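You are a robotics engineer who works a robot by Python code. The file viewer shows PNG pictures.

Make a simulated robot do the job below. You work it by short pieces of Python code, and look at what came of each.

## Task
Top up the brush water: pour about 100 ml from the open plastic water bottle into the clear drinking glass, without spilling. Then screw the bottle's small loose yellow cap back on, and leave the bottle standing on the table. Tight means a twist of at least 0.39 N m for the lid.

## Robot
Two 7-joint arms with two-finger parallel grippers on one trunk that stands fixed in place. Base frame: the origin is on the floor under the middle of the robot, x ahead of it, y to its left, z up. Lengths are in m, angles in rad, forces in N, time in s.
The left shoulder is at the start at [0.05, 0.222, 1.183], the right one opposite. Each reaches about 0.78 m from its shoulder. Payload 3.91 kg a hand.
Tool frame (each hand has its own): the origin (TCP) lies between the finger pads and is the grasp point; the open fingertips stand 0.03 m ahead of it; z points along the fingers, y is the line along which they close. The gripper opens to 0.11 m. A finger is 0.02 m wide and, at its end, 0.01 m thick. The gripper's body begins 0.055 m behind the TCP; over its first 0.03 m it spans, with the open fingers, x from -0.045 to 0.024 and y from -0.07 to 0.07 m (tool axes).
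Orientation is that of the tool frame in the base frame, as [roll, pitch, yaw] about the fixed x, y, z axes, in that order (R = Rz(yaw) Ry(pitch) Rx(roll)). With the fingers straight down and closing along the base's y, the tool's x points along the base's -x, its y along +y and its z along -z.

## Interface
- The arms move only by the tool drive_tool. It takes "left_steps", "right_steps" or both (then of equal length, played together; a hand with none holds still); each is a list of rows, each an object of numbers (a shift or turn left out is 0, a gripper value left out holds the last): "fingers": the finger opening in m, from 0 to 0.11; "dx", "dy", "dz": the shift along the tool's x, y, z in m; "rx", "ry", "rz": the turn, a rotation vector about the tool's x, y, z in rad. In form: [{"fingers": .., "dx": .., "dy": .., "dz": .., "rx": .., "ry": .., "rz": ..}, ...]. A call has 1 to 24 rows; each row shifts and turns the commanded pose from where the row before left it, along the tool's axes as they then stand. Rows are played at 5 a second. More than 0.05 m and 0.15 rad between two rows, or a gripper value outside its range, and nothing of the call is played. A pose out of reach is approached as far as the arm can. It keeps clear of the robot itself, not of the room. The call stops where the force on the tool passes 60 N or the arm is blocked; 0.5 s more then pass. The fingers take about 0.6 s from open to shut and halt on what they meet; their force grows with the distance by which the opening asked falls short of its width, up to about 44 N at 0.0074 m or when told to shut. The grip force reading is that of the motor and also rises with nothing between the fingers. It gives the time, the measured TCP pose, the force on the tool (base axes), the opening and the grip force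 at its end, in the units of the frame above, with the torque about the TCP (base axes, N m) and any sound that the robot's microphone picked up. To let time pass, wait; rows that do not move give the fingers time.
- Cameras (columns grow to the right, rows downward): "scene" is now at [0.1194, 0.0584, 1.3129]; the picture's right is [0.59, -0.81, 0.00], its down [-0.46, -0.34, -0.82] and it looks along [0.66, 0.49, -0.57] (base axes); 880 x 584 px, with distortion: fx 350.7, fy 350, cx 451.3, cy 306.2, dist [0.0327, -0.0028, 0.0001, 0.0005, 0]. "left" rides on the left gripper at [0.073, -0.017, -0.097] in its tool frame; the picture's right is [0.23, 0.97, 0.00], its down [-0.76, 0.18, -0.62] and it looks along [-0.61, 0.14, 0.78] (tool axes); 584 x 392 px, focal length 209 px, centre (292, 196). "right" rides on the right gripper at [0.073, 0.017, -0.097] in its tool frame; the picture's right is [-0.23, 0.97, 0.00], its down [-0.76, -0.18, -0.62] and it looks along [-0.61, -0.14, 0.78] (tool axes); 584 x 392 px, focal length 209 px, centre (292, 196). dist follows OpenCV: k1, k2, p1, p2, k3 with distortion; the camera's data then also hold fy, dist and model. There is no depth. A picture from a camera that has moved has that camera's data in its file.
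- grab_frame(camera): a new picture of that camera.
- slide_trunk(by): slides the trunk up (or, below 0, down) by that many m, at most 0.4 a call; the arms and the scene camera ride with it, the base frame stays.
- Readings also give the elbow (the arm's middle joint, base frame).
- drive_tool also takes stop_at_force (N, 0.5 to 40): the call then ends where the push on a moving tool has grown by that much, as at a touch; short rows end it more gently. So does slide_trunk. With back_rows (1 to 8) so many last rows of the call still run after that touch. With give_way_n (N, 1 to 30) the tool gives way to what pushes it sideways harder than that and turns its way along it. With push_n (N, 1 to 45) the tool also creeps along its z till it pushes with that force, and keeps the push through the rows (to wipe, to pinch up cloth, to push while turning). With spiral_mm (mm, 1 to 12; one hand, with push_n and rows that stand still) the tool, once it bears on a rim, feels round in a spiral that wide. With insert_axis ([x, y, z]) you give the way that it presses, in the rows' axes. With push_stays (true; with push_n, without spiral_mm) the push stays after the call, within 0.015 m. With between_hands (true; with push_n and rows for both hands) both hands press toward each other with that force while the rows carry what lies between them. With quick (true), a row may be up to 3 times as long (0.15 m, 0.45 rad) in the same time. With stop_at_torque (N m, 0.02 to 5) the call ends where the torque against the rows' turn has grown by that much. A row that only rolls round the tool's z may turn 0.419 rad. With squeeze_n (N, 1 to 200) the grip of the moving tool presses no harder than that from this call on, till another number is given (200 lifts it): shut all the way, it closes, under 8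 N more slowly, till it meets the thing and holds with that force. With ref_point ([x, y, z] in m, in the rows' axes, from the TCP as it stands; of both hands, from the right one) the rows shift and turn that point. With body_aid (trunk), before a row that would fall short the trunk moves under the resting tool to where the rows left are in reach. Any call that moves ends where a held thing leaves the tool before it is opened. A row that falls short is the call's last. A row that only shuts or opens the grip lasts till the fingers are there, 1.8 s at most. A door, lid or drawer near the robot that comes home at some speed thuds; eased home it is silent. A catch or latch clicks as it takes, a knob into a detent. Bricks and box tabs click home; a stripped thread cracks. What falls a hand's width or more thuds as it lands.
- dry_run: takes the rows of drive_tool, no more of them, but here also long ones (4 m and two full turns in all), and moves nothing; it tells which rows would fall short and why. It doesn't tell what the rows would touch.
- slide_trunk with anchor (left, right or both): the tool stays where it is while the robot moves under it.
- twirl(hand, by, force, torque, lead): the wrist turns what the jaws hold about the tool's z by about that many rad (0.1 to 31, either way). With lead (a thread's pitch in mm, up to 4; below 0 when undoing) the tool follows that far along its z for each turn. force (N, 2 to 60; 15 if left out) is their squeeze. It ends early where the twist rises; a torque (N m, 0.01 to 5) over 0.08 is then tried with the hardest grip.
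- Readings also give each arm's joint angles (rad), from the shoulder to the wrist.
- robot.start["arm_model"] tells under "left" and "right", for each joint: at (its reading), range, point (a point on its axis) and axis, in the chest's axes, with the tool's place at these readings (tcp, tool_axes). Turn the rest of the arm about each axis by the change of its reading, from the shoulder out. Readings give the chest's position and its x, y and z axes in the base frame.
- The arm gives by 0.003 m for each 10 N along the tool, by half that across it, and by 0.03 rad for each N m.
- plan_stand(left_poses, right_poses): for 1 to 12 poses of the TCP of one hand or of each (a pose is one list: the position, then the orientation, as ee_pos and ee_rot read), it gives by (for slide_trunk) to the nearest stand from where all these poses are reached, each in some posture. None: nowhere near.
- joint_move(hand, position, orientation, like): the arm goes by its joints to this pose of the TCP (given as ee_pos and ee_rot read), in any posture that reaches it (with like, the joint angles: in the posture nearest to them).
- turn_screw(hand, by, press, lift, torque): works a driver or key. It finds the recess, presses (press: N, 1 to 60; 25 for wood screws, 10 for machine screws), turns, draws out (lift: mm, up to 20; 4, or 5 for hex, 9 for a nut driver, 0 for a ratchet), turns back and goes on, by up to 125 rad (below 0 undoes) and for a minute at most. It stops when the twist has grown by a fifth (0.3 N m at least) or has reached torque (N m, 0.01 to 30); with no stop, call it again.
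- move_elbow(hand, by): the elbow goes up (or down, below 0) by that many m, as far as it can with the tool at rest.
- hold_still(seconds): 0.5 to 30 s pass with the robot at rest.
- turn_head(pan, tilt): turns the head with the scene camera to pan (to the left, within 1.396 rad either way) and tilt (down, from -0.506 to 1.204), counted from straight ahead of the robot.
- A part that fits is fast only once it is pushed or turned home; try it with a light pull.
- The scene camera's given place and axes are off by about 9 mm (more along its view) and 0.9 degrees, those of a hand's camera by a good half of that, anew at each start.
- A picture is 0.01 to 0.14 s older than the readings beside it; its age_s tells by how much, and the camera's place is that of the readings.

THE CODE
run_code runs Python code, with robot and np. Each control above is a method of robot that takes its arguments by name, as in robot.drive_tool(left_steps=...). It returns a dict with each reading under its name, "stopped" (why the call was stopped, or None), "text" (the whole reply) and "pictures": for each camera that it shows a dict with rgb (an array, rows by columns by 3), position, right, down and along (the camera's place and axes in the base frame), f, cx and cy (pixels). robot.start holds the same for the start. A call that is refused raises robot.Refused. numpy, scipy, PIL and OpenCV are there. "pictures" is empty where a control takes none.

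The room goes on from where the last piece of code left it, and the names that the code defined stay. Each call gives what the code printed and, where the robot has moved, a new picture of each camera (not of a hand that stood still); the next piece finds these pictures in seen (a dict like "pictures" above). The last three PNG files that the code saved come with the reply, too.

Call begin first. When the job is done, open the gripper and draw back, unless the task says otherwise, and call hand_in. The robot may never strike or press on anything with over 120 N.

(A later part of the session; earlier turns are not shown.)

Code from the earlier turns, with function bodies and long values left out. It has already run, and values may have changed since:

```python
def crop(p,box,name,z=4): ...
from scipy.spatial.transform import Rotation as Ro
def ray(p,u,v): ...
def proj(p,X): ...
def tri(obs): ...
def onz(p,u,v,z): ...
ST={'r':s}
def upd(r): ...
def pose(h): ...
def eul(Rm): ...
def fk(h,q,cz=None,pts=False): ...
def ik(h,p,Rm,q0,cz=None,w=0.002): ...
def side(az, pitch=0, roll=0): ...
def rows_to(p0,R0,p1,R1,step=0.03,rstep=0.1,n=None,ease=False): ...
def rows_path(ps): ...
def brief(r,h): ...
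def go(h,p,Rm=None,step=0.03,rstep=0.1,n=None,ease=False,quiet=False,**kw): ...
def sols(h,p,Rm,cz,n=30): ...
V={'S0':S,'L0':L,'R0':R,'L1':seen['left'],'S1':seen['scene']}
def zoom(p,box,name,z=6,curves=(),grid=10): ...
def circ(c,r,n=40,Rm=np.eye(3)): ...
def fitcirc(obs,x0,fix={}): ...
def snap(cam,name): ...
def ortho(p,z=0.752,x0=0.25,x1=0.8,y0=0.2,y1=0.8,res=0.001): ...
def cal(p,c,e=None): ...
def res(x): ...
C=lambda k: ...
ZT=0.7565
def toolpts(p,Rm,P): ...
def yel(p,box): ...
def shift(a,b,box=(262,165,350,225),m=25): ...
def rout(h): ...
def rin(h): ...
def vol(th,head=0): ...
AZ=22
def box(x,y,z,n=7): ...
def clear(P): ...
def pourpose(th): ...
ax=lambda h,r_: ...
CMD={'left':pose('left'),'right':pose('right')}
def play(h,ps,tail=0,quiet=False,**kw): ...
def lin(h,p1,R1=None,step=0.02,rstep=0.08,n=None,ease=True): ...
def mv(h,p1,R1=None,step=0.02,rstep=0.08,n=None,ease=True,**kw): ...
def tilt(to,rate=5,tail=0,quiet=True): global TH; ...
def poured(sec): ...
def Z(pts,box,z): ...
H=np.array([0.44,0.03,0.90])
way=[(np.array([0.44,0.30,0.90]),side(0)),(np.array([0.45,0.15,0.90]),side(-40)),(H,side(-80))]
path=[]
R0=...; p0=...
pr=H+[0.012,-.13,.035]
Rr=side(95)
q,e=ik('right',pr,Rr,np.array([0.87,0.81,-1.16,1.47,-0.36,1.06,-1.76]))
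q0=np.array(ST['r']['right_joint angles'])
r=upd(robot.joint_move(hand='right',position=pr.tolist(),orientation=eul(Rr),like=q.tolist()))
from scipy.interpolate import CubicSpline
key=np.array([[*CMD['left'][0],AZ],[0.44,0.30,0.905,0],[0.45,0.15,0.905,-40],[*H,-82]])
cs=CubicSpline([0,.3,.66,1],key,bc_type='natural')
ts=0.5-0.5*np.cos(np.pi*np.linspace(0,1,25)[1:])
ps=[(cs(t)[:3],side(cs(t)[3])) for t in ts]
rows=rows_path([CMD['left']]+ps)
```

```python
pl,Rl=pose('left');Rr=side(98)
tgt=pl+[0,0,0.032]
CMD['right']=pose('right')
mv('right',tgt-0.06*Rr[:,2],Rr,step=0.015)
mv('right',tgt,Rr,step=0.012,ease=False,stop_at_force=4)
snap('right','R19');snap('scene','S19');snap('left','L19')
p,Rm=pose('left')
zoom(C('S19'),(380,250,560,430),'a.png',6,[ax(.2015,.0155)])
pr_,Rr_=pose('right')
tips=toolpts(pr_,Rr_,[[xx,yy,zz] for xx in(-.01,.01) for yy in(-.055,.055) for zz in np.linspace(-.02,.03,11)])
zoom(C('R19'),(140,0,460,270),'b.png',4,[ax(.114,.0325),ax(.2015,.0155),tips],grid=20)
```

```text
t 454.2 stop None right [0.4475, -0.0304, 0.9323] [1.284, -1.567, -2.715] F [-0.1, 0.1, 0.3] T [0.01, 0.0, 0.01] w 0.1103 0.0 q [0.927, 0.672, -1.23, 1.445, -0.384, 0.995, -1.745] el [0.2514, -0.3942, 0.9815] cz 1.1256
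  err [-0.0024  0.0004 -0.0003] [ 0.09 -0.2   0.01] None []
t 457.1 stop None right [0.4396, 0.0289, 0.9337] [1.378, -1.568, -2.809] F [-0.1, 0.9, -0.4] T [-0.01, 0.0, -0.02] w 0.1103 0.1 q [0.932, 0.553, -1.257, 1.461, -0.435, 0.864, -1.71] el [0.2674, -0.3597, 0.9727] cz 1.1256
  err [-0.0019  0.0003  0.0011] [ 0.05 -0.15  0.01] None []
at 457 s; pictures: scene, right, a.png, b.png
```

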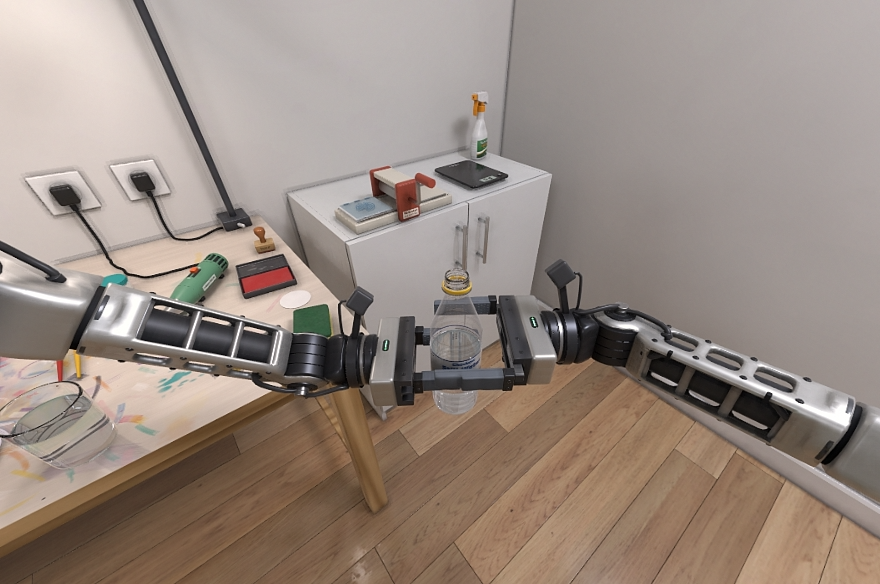

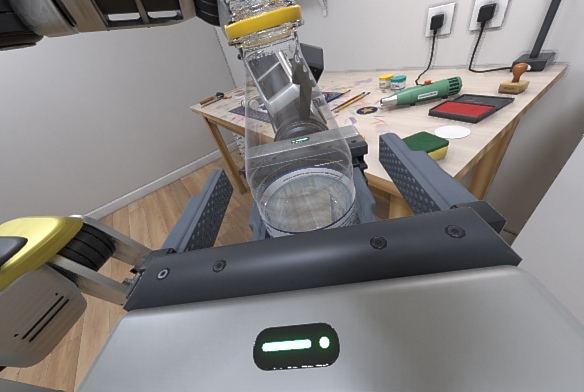

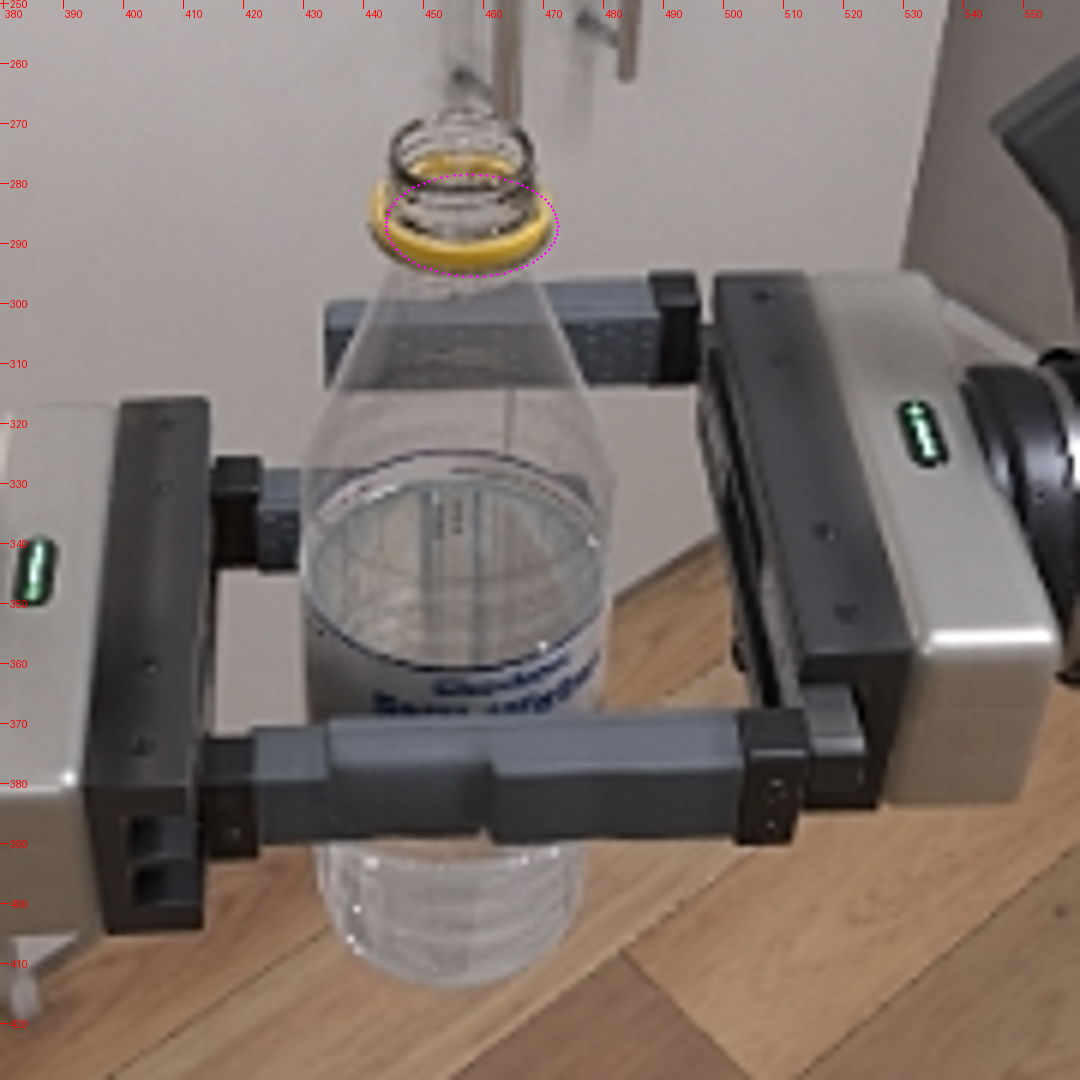

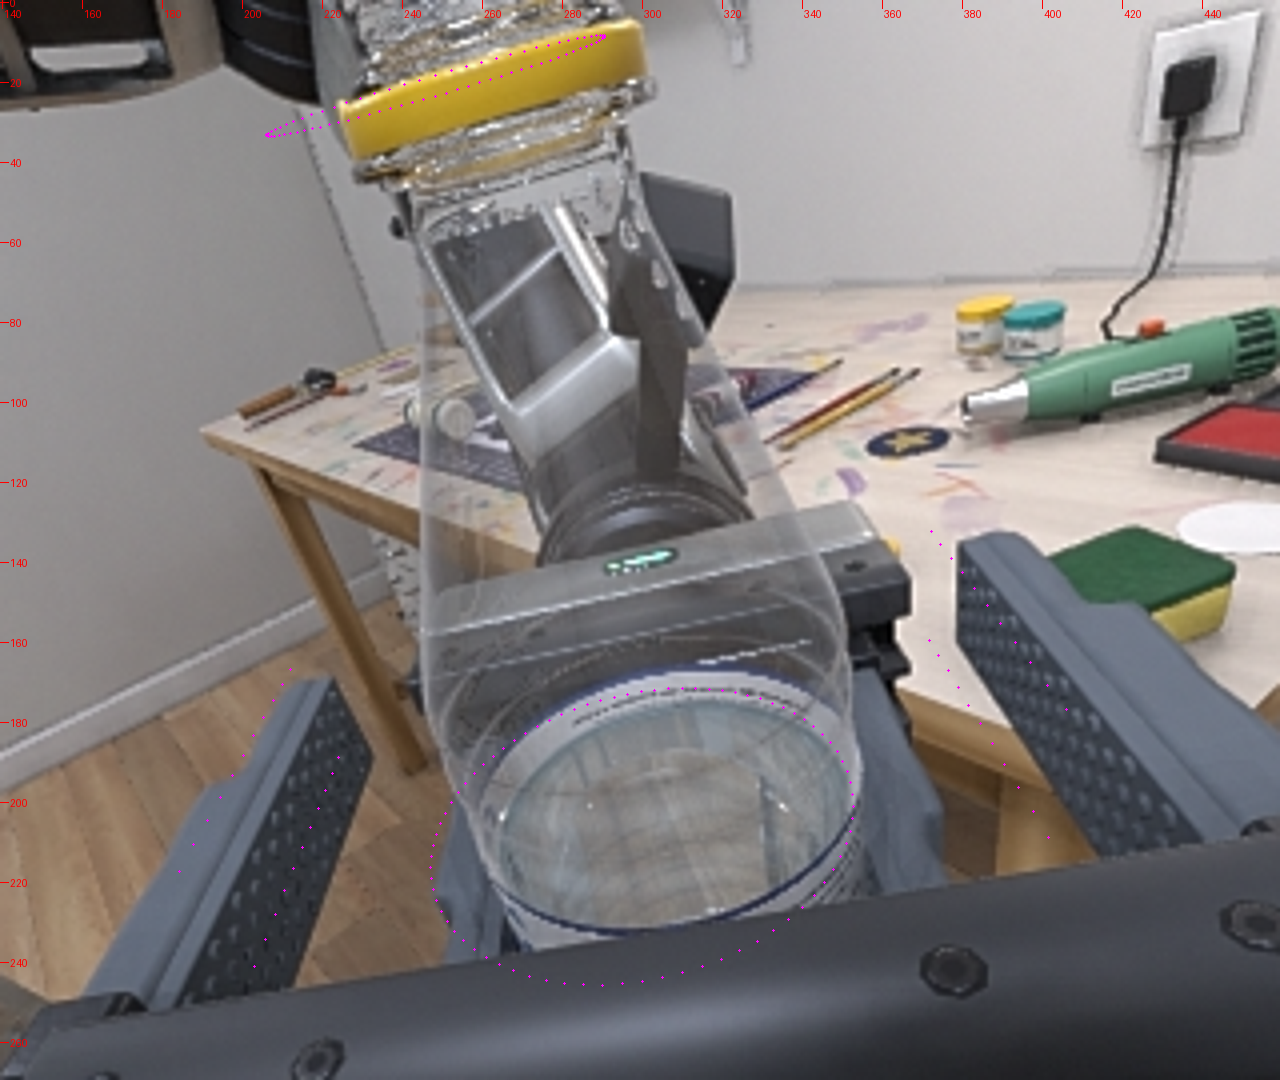

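```python
mv('right',CMD['right'][0]+np.array([0.0015,0,-0.001])+0.002*Rr[:,2],n=2,quiet=True)
r=upd(robot.drive_tool(right_steps=[{'fingers':0.09},{'fingers':0.078},{'fingers':0.072}],squeeze_n=28))
r=upd(robot.drive_tool(right_steps=[{'fingers':0.0}]+[{}]*8,squeeze_n=28));brief(r,'right');brief(r,'left');print(r['right_mean force'],r['left_mean force'])
refR=snap('right','R20');snap('scene','S20')
zoom(C('S20'),(380,250,560,430),'a.png',6)
```

```text
t 462.4 stop None right [0.4412, 0.0312, 0.9298] [-1.266, -1.569, -0.166] F [-0.4, -0.6, 1.5] T [0.01, -0.01, 0.01] w 0.0579 27.1 q [0.93, 0.545, -1.257, 1.45, -0.436, 0.867, -1.712] el [0.265, -0.3595, 0.9705] cz 1.1256
t 462.4 stop None left [0.4415, 0.029, 0.901] [1.796, -1.565, -0.079] F [0.5, 0.7, -3.4] T [-0.01, -0.01, 0.0] w 0.0579 19.6 q [1.48, 0.677, -2.236, 1.649, -2.269, -0.784, 0.403] el [0.2907, 0.3956, 1.0929] cz 1.1256
[-0.41, -0.06, 0.69] [0.19, -0.02, -4.01]
at 462 s; pictures: scene, right, a.png
```

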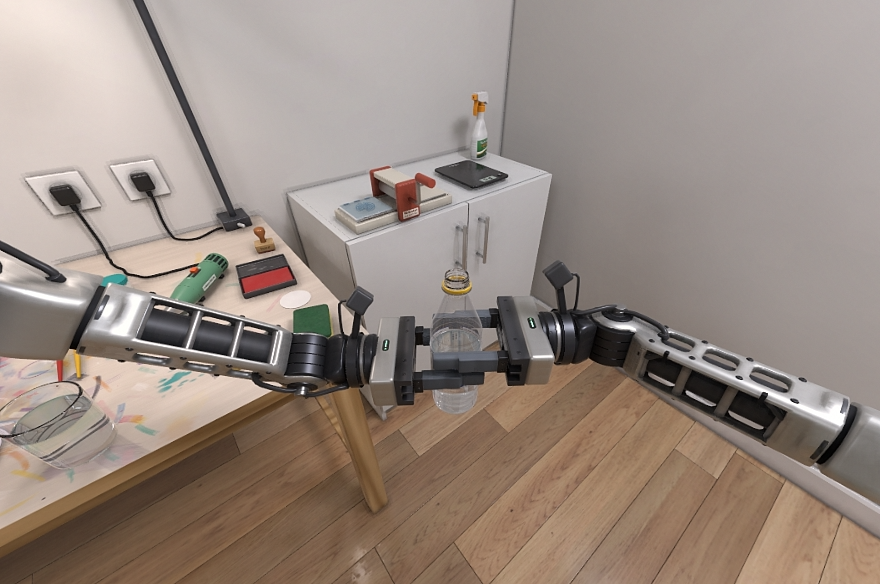

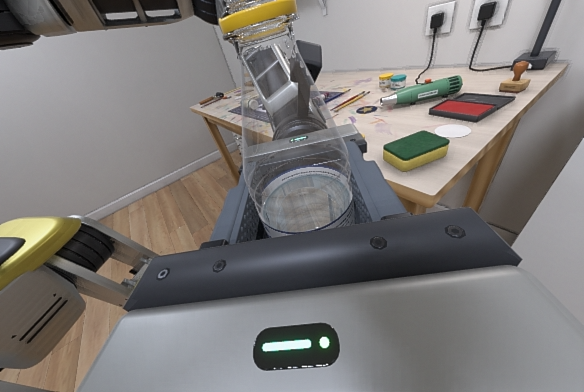

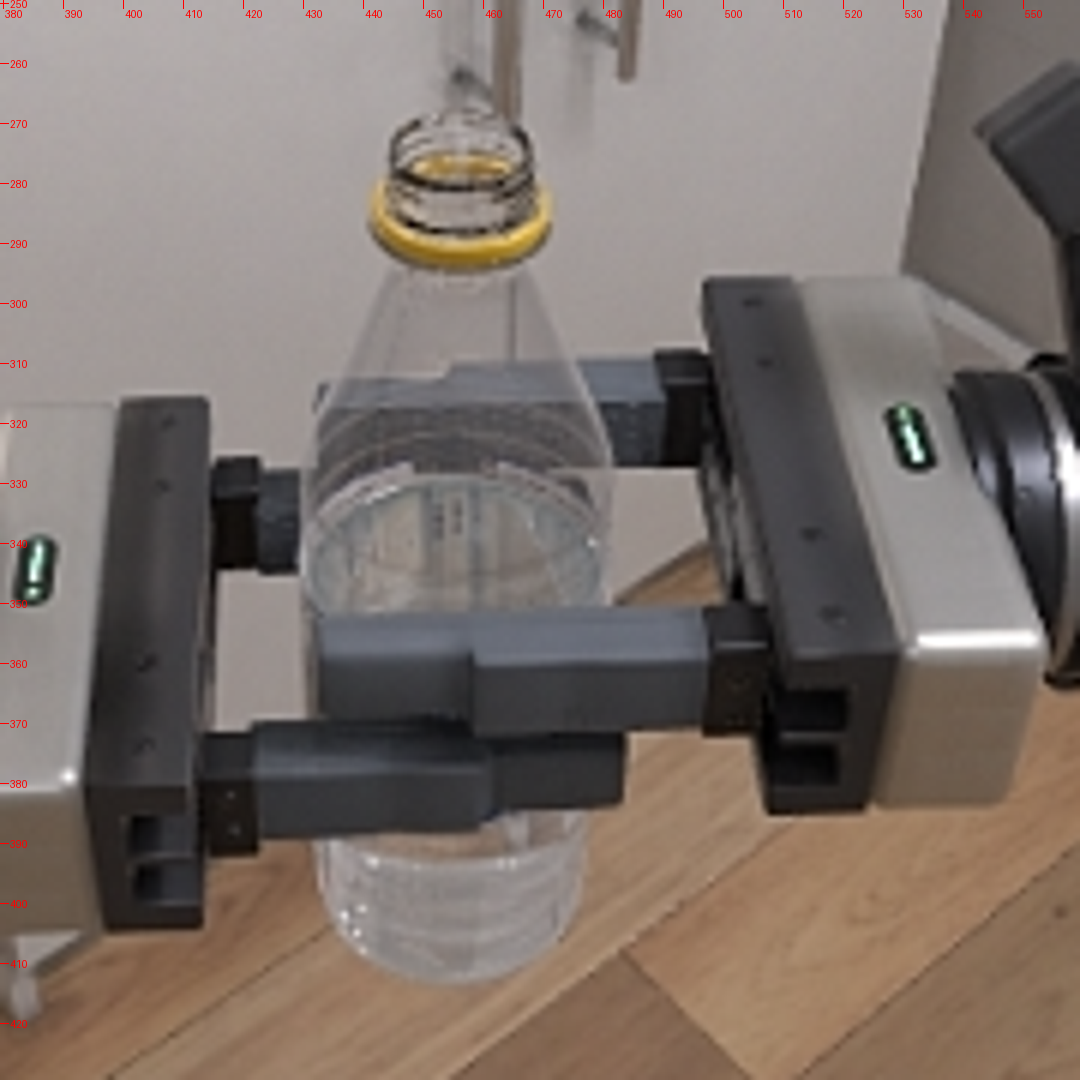

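```python
y0=yel(refR,(200,0,320,60));print(y0)
for i in range(2):
    r=mv('right',CMD['right'][0]+[0,0,0.003],n=3,tail=6,quiet=True);y1=yel(snap('right','R21'),(200,0,320,60));print(r['right_mean force'],r['left_mean force'],r['right_grip_width'],y1)
if r['right_mean force'][2]<-3 and np.linalg.norm(y1-y0)<2:
    r=upd(robot.drive_tool(left_steps=[{'fingers':0.062},{'fingers':0.066},{'fingers':0.07}]+[{}]*6));print(r['right_mean force'],r['left_mean force'],r['right_grip_width'],r['right_grip_force'],r['left_grip_width'],r['stopped'],yel(snap('right','R21'),(200,0,320,60)))
    r=upd(robot.hold_still(seconds=4));print(r['right_mean force'],r['left_mean force'],yel(snap('right','R21'),(200,0,320,60)))
```

```text
[254.9516  14.3219]
[0.05, -0.45, -5.8] [0.02, 0.04, 2.81] 0.0579 [255.0594  14.3839]
[0.19, -1.76, -10.46] [-0.16, 1.84, 7.46] 0.0579 [255.01    14.4133]
[0.06, 0.15, -3.01] [-0.21, -0.1, -0.07] 0.0591 27.4 0.0702 None [254.8331  14.312 ]
[-0.01, 0.05, -3.2] [0.0, 0.08, -0.1] [255.0125  14.4173]
at 474 s; pictures: scene, right, left
```

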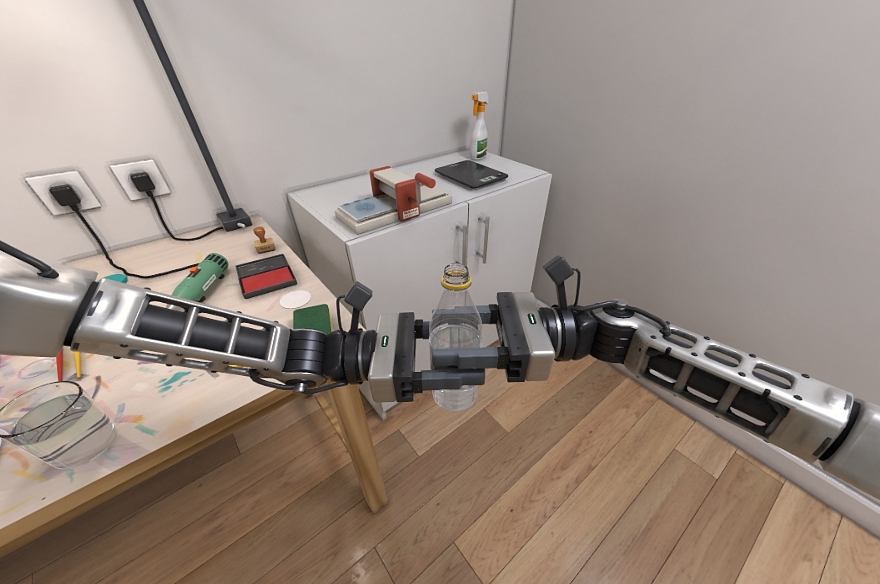

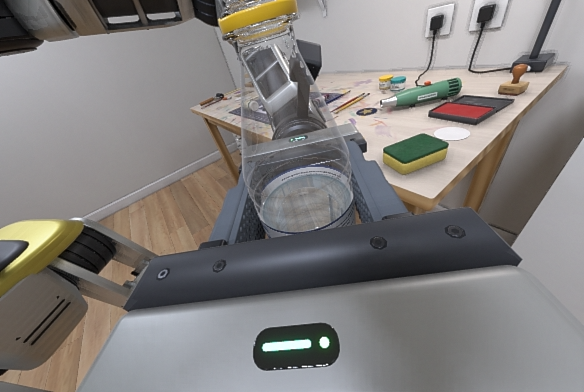

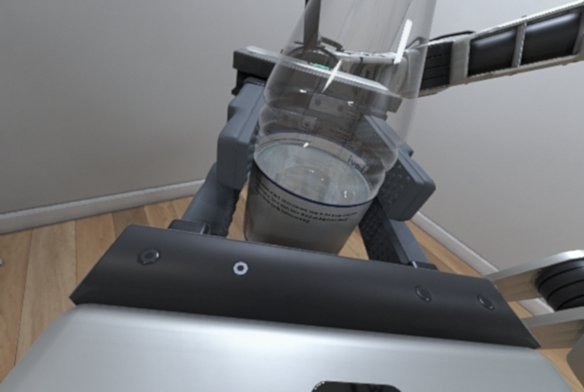

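```python
r=upd(robot.drive_tool(left_steps=[{'fingers':0.09},{}]))
p,Rm=CMD['left']
mv('left',p-0.11*Rm[:,2],step=0.015)
print(yel(snap('right','R21'),(200,0,320,60)))
def down(az): return side(az,90)
CAP=np.array([0.510,0.4258,0.7687])
for az in(-80,-45,0,30):
    q=np.array(ST['r']['left_joint angles']);print('az',az)
    ps=lin('left',[0.50,0.40,0.93],down(az),n=8,ease=False)+[(np.array([0.51,0.4258,z]),down(az)) for z in(0.86,0.79)]
    for i,(pp,RR) in enumerate(ps):
        q,e=ik('left',pp,RR,q)
        if i%3==0: print('  ',pp.round(3),q.round(2),round(e,4),fk('left',q,pts=True)[2][3].round(2))
```

```text
t 476.7 stop None left [0.4249, 0.1375, 0.902] [1.324, -1.565, 0.39] F [0.4, 0.7, -0.1] T [-0.01, -0.01, -0.06] w 0.0905 0.1 q [1.55, 0.932, -2.344, 1.655, -2.499, -0.977, 0.552] el [0.2343, 0.4516, 1.1042] cz 1.1244
  err [ 0.0002 -0.0014  0.002 ] [-0.13  0.31  0.2 ] None []
[255.2322  14.4571]
az -80
   [0.434 0.172 0.904] [ 1.76  0.97 -2.5   1.67 -2.64 -0.9   0.72] 0.0 [0.23 0.46 1.14]
   [0.462 0.269 0.915] [ 1.82  0.96 -2.55  1.41 -2.84 -0.92  0.93] 0.0829 [0.23 0.46 1.15]
   [0.491 0.367 0.926] [ 1.37  0.6  -2.55  0.05 -2.84 -1.78  1.16] 0.1548 [0.29 0.38 1.06]
   [0.51  0.426 0.79 ] [ 1.12  0.62 -2.55  0.05 -2.84 -1.32  0.89] 0.1359 [0.27 0.38 1.  ]
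az -45
   [0.434 0.172 0.904] [ 1.76  1.   -2.49  1.71 -2.6  -0.84  0.74] 0.0 [0.22 0.47 1.14]
   [0.462 0.269 0.915] [ 1.89  1.07 -2.55  1.62 -2.84 -0.62  1.14] 0.0749 [0.2  0.48 1.16]
   [0.491 0.367 0.926] [ 1.9   1.08 -2.08  1.47 -1.24  1.24 -0.55] 0.0001 [0.2  0.48 1.17]
   [0.51  0.426 0.79 ] [ 1.57  0.87 -2.15  1.08 -1.27  1.07 -0.66] 0.0 [0.25 0.44 1.11]
az 0
   [0.434 0.172 0.904] [ 1.73  1.03 -2.47  1.75 -2.53 -0.79  0.74] 0.0 [0.21 0.47 1.14]
   [0.462 0.269 0.915] [ 1.96  1.19 -2.55  1.85 -2.84 -0.27  1.43] 0.0581 [0.17 0.49 1.15]
   [0.491 0.367 0.926] [ 1.98  1.09 -2.18  1.54 -1.28  1.15  0.2 ] 0.0 [0.19 0.48 1.17]
   [0.51  0.426 0.79 ] [ 1.61  0.86 -2.22  1.08 -1.22  1.04  0.12] 0.0 [0.26 0.44 1.12]
az 30
   [0.434 0.172 0.904] [ 1.7   1.06 -2.44  1.78 -2.47 -0.77  0.73] 0.0 [0.21 0.48 1.13]
   [0.462 0.269 0.915] [ 2.    1.26 -2.55  1.96 -2.84 -0.08  1.65] 0.0426 [0.15 0.5  1.15]
   [0.491 0.367 0.926] [ 2.06  1.09 -2.29  1.59 -1.31  1.08  0.72] 0.0 [0.19 0.48 1.18]
   [0.51  0.426 0.79 ] [ 1.64  0.84 -2.3   1.08 -1.16  1.01  0.63] 0.0 [0.26 0.43 1.13]
at 477 s; pictures: scene, left
```

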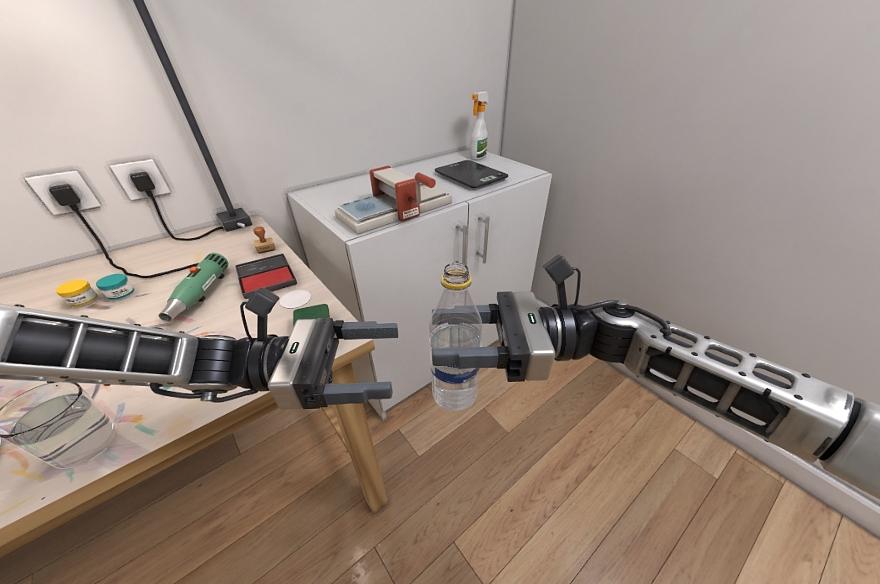

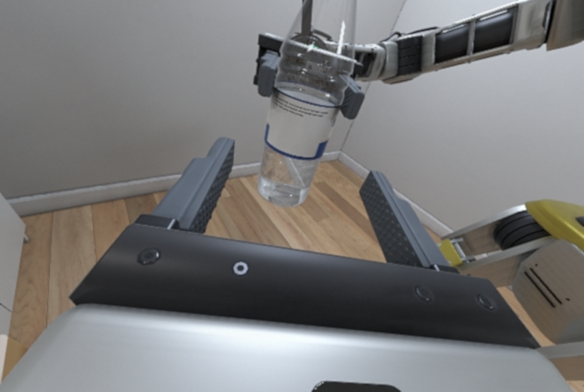

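```python
mv('left',[0.47,0.29,0.97],side(-35),n=12)
pt=np.array([0.48,0.38,0.95]);Rt=down(0)
q0=np.array(ST['r']['left_joint angles'])
q,e=ik('left',pt,Rt,np.array([1.7,1.2,-1.9,1.7,-1.3,1.1,0.2]));print(q,e)
for t in np.linspace(0,1,7): T,RR=fk('left',q0+(q-q0)*t);print(T,RR[:,2])
```

```text
t 479.5 stop None left [0.4687, 0.2887, 0.9713] [-2.948, -1.565, -0.801] F [-0.4, -0.2, -0.3] T [0.03, 0.0, -0.02] w 0.0905 0.1 q [1.555, 1.489, -2.101, 1.998, -1.895, -0.485, 0.066] el [0.0925, 0.517, 1.1133] cz 1.1232
  err [-0.0013 -0.0013  0.0013] [0.24 0.23 0.2 ] None []
[ 1.8775  1.0553 -1.9529  1.4858 -1.4115  1.4719  0.394 ] 1.253126267544828e-05
[0.4694 0.289  0.9707] [ 0.821  -0.5709 -0.0077]
[0.5028 0.3049 0.937 ] [ 0.8215 -0.4974 -0.279 ]
[0.5224 0.3248 0.913 ] [ 0.7567 -0.3925 -0.5229]
[0.5283 0.3448 0.9011] [ 0.6305 -0.2765 -0.7252]
[0.5217 0.3618 0.9029] [ 0.4525 -0.1664 -0.8761]
[0.5047 0.3737 0.9192] [ 0.2367 -0.0732 -0.9688]
[0.48 0.38 0.95] [ 0. -0. -1.]
at 480 s; pictures: scene, right, left
```

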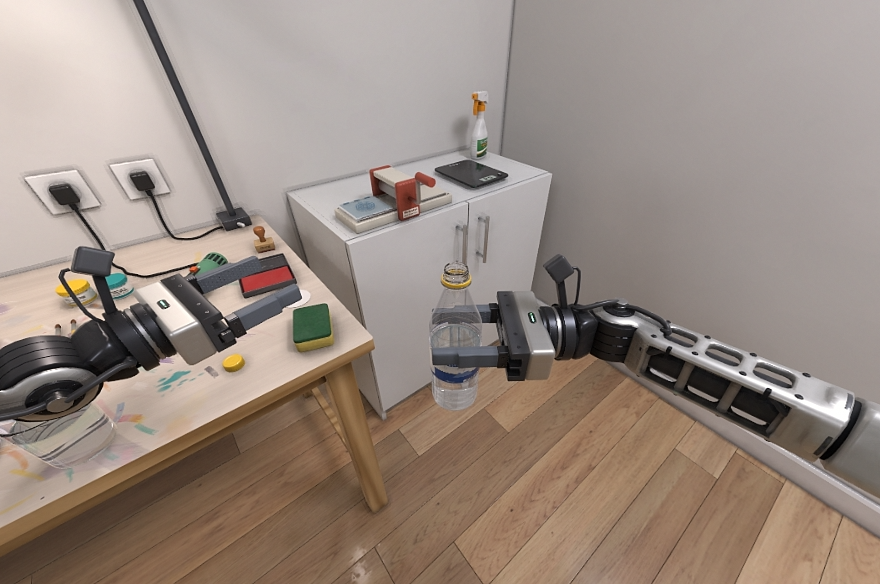

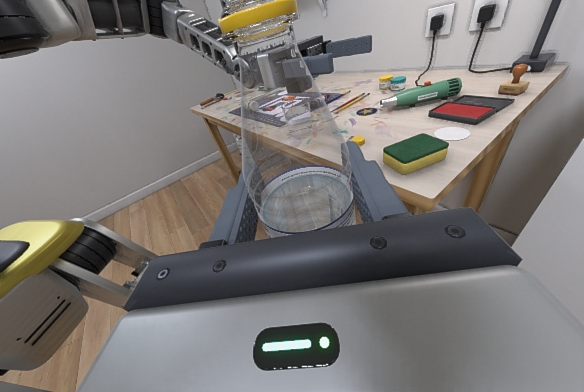

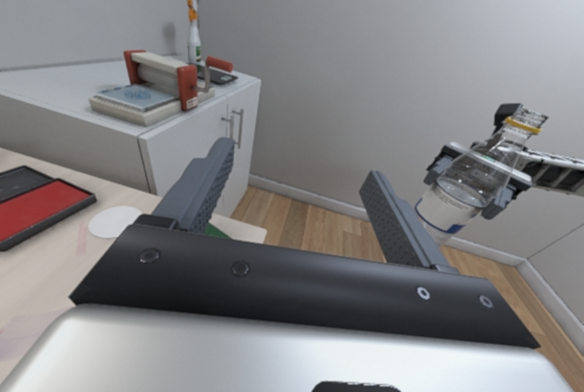

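```python
r=upd(robot.joint_move(hand='left',position=pt.tolist(),orientation=eul(Rt),like=q.tolist()));brief(r,'left');CMD['left']=(pt,Rt)
upd(robot.turn_head(pan=0.634,tilt=0.7))
upd(robot.drive_tool(left_steps=[{'fingers':0.055}]))
mv('left',[CAP[0],CAP[1],0.825],down(0),step=0.015,tail=3)
snap('left','L22');snap('scene','S22')
zoom(C('L22'),(200,90,400,260),'a.png',6,[circ(CAP,.015),circ([*CAP[:2],ZT],.015)])
```

```text
t 482.6 stop None left [0.4796, 0.3817, 0.9501] [3.14, -0.001, 0.001] F [0.9, 0.5, 0.7] T [-0.02, 0.02, -0.01] w 0.0905 0.1 q [1.874, 1.059, -1.937, 1.485, -1.414, 1.484, 0.393] el [0.2051, 0.4724, 1.1612] cz 1.1189
t 488.2 stop None left [0.5097, 0.4263, 0.8259] [3.141, 0.0, 0.0] F [-0.4, 0.3, -0.3] T [0.02, -0.03, -0.01] w 0.0553 0.0 q [1.562, 0.946, -1.946, 1.14, -1.407, 1.223, 0.166] el [0.2371, 0.4536, 1.1142] cz 1.1189
  err [-0.0003  0.0005  0.0009] [-0.03  0.   -0.  ] [0.34, 0.22, 0.19] []
at 488 s; pictures: scene, left, a.png
```

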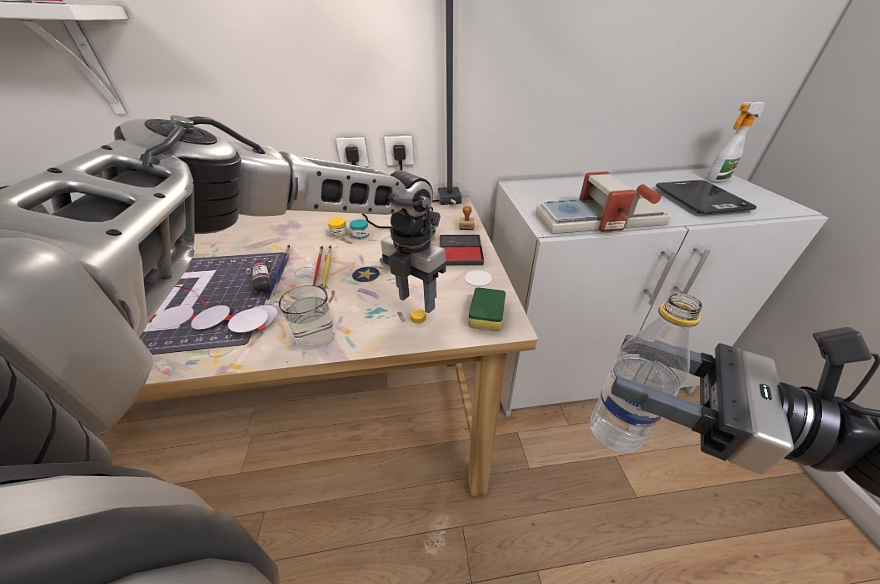

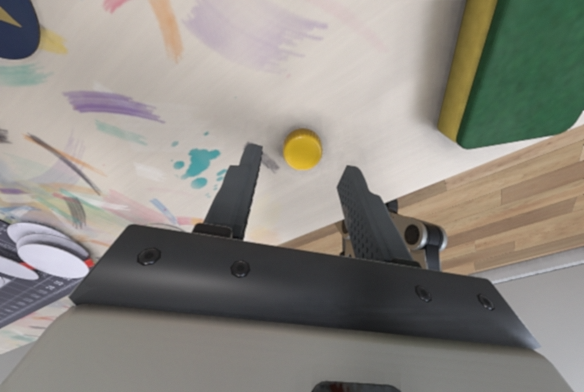

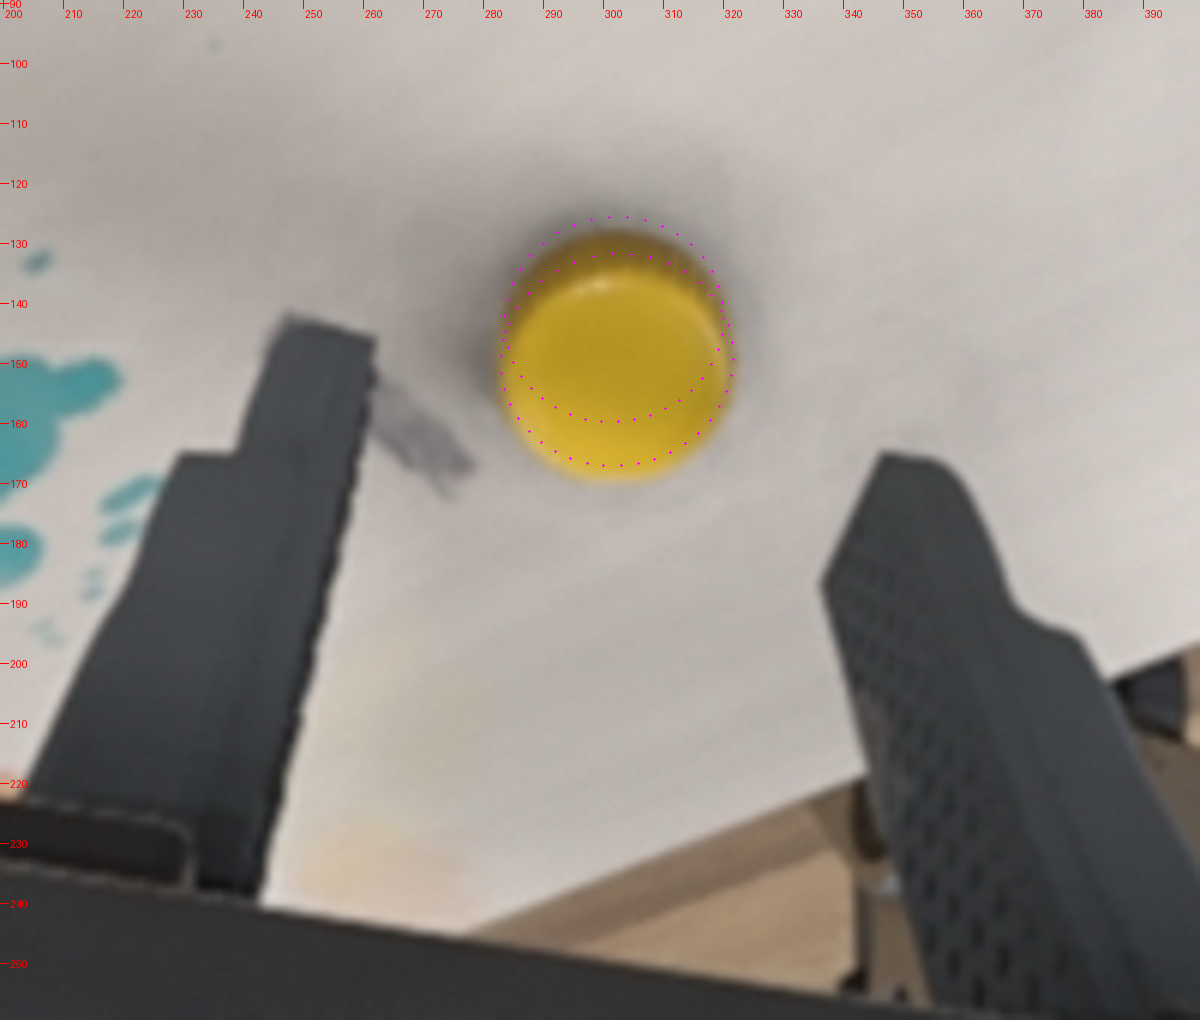

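```python
cxy=np.array([CAP[0]-0.0015,CAP[1]])
mv('left',[*cxy,0.825],down(-90),rstep=0.09)
snap('left','L23')
mv('left',[*cxy,0.794],step=0.008,tail=2)
snap('left','L24')
r=mv('left',[*cxy,0.780],n=20,ease=False,stop_at_force=2.5);print(r['text'][:400])
snap('left','L25')
zoom(C('L23'),(200,90,400,260),'a.png',5,[circ(CAP,.015),circ([*CAP[:2],ZT],.015)])
zoom(C('L25'),(200,90,400,260),'b.png',5,[circ(CAP,.015),circ([*CAP[:2],ZT],.015)])
```

```text
t 492.0 stop None left [0.5084, 0.4256, 0.825] [3.136, 0.003, -1.571] F [0.4, -0.3, 0.2] T [-0.01, -0.03, 0.01] w 0.0553 0.1 q [1.51, 0.955, -1.869, 1.147, -1.459, 1.243, -1.393] el [0.2375, 0.4538, 1.104] cz 1.1243
  err [-0.0001 -0.0002  0.    ] [ 0.17  0.32 -0.01] None []
t 493.3 stop None left [0.507, 0.4255, 0.7934] [3.136, 0.002, -1.571] F [0.2, 0.0, -0.3] T [-0.01, 0.02, -0.02] w 0.0553 0.0 q [1.436, 0.925, -1.869, 1.098, -1.456, 1.178, -1.41] el [0.2432, 0.4491, 1.092] cz 1.1243
  err [-0.0015 -0.0003 -0.0006] [ 0.11  0.32 -0.01] [0.53, -0.32, 0.47] []
STOPPED stopped in row 10 (left hand): the force on the tool changed by as much as was asked; the commanded pose now lies on the row's line, as far along as the tool got
t 495.8 stop stopped in row 10 (left hand): the force on the tool changed by as much as was asked; the commanded pose now lies on the row's line, as far along as the tool got left [0.5083, 0.4256, 0.7889] [3.136, 0.002, -1.571] F [-0.4, -0.3, 1.0] T [-0.03, 0.01, 0.0] w 0.0549 0.0 q [1.431, 0.92, -1.868, 1.089, -1.454, 1.173, -1.412] el [0.2422, 0.4482, 1.0892] cz 1.1242
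  err [-0.0002 -0.0002  0.0089] [ 0.11  0.32 -0.01] None []
t: 495.8
left_ee_pos: [0.5083, 0.4256, 0.7889]
left_ee_rot: [3.136, 0.002, -1.571]
left_wrist_force: [-0.4, -0.3, 1.0]
left_wrist_torque: [-0.03, 0.01, 0.0]
left_grip_width: 0.0549
left_grip_force: 0.0
left_joint angles: [1.431, 0.92, -1.868, 1.089, -1.454, 1.173, -1.412]
left_elbow: [0.2422, 0.4482, 1.0892]
right_ee_pos: [0.4416, 0.0313, 0.9361]
right_ee_rot: [-1.676, -1.568, 0.244]
right_wrist_f
at 496 s; pictures: scene, left, a.png, b.png
```

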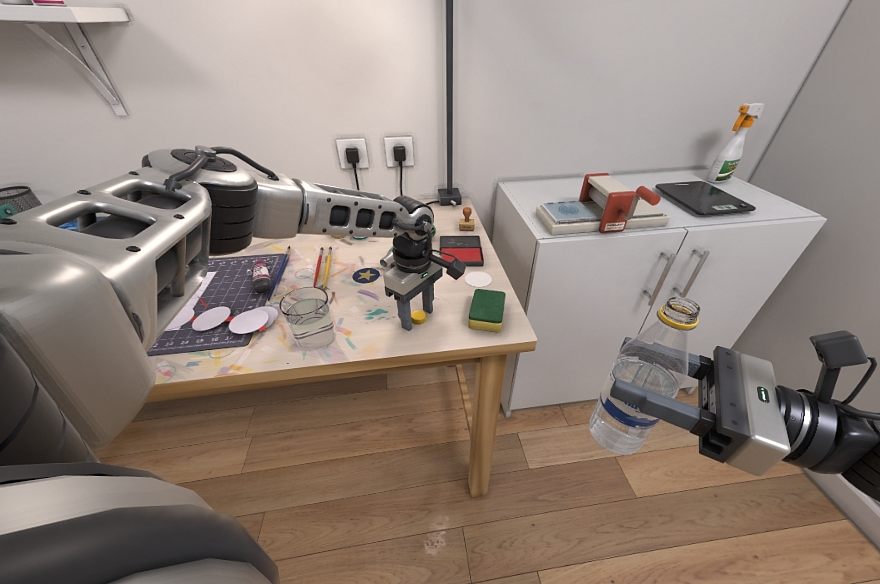

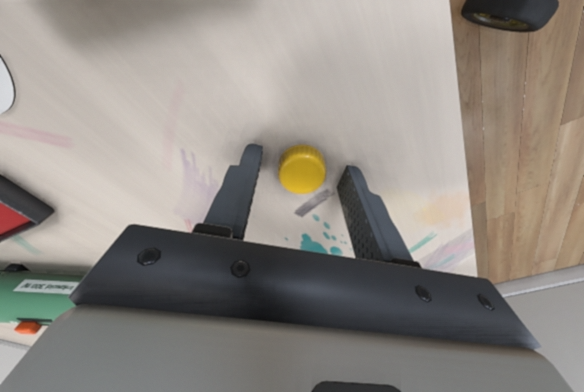

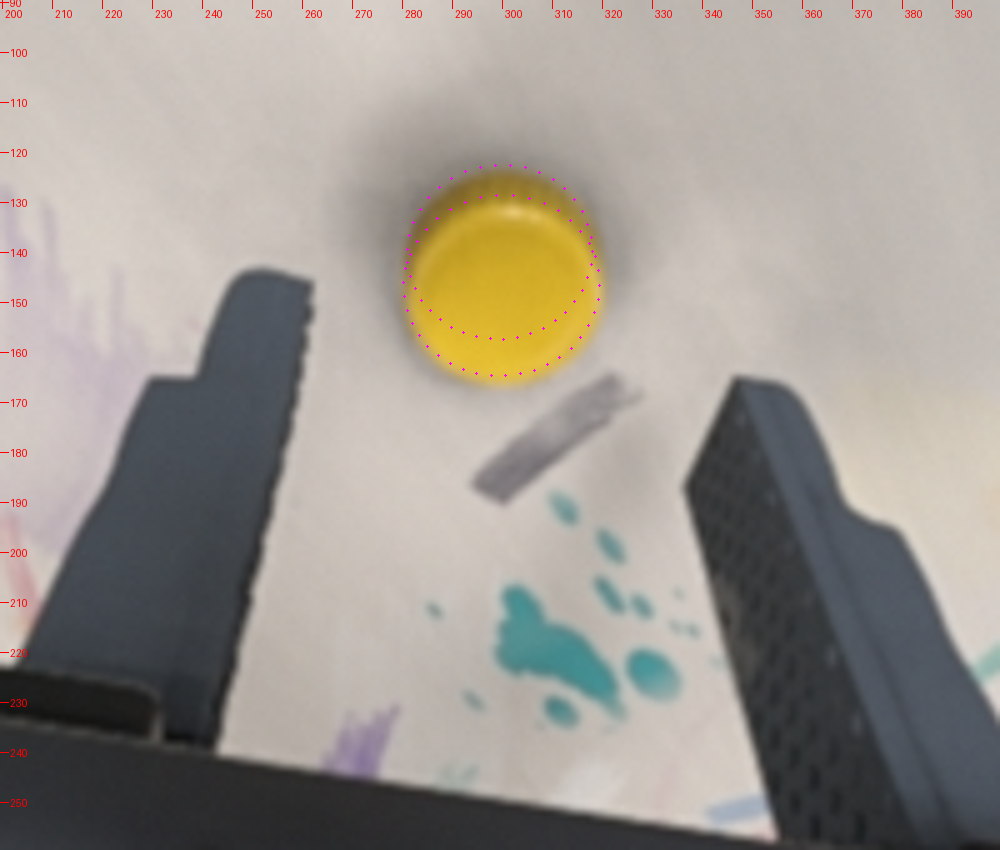

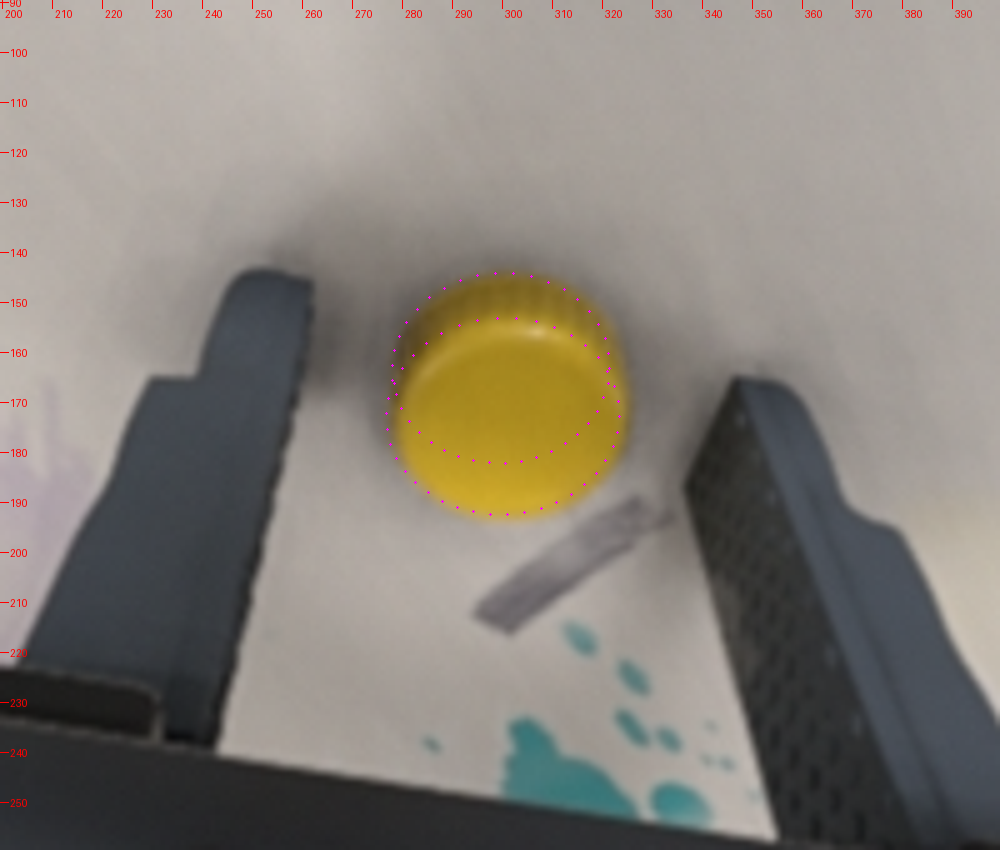

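```python
CMD['left']=(np.array([*cxy,0.7885]),down(-90))
mv('left',[*cxy,0.7905],n=2,tail=4)
upd(robot.drive_tool(left_steps=[{'fingers':0.04}],squeeze_n=8))
r=upd(robot.drive_tool(left_steps=[{'fingers':0.0},{},{}],squeeze_n=8));brief(r,'left');snap('left','L26')
upd(robot.drive_tool(left_steps=[{'fingers':0.048},{},{}]))
mv('left',[*cxy,0.7905],down(0),rstep=0.09,tail=4)
snap('left','L27')
upd(robot.drive_tool(left_steps=[{'fingers':0.038}],squeeze_n=18))
r=upd(robot.drive_tool(left_steps=[{'fingers':0.0},{},{},{},{}],squeeze_n=18));brief(r,'left');snap('left','L28')
PC=pose('left')
mv('left',[*cxy,0.81],n=8,tail=3);snap('left','L29')
for k in('L26','L27','L28','L29'): print(k,yel(V[k],(260,120,350,220)))
zoom(C('L26'),(200,90,400,260),'a.png',4);zoom(C('L29'),(200,90,400,260),'b.png',5)
```

```text
t 497.1 stop None left [0.5078, 0.4254, 0.792] [3.136, 0.002, -1.571] F [-0.2, -0.4, 0.4] T [0.04, 0.01, -0.01] w 0.055 0.1 q [1.435, 0.922, -1.868, 1.093, -1.456, 1.178, -1.41] el [0.2448, 0.446, 1.0904] cz 1.1243
  err [-0.0007 -0.0004  0.0015] [ 0.11  0.32 -0.01] [-0.21, 0.03, -0.12] []
t 500.1 stop None left [0.5089, 0.4252, 0.7923] [3.139, -0.001, -1.572] F [0.0, 0.1, -0.2] T [0.0, 0.01, -0.03] w 0.0312 8.4 q [1.433, 0.923, -1.864, 1.091, -1.452, 1.176, -1.415] el [0.241, 0.4469, 1.0919] cz 1.1243
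t 505.6 stop None left [0.5093, 0.4252, 0.7923] [-3.141, 0.001, 0.002] F [0.1, 0.2, -0.4] T [-0.02, 0.02, -0.04] w 0.0479 0.1 q [1.457, 0.918, -1.909, 1.094, -1.429, 1.159, 0.159] el [0.2427, 0.4475, 1.0944] cz 1.124
  err [ 0.0008 -0.0006  0.0018] [0.03 0.06 0.11] [0.03, -0.07, 0.39] []
t 508.2 stop None left [0.5091, 0.4248, 0.7919] [-3.141, 0.001, 0.002] F [0.4, -0.6, -0.2] T [0.0, -0.01, 0.0] w 0.0308 17.5 q [1.456, 0.918, -1.909, 1.094, -1.429, 1.159, 0.161] el [0.2447, 0.4467, 1.0925] cz 1.124
t 510.5 stop None left [0.5082, 0.4266, 0.8098] [-3.141, 0.001, 0.002] F [-0.5, -0.2, 0.1] T [0.03, 0.0, -0.01] w 0.0308 16.9 q [1.496, 0.941, -1.902, 1.124, -1.435, 1.201, 0.168] el [0.2402, 0.454, 1.1011] cz 1.124
  err [-0.0003  0.0008 -0.0002] [0.03 0.06 0.11] [0.05, -0.29, -0.35] []
L26 [303.4128 171.1245]
L27 [302.9733 171.8857]
L28 [303.7016 171.5109]
L29 [303.9451 169.4995]
at 511 s; pictures: scene, left, a.png, b.png
```

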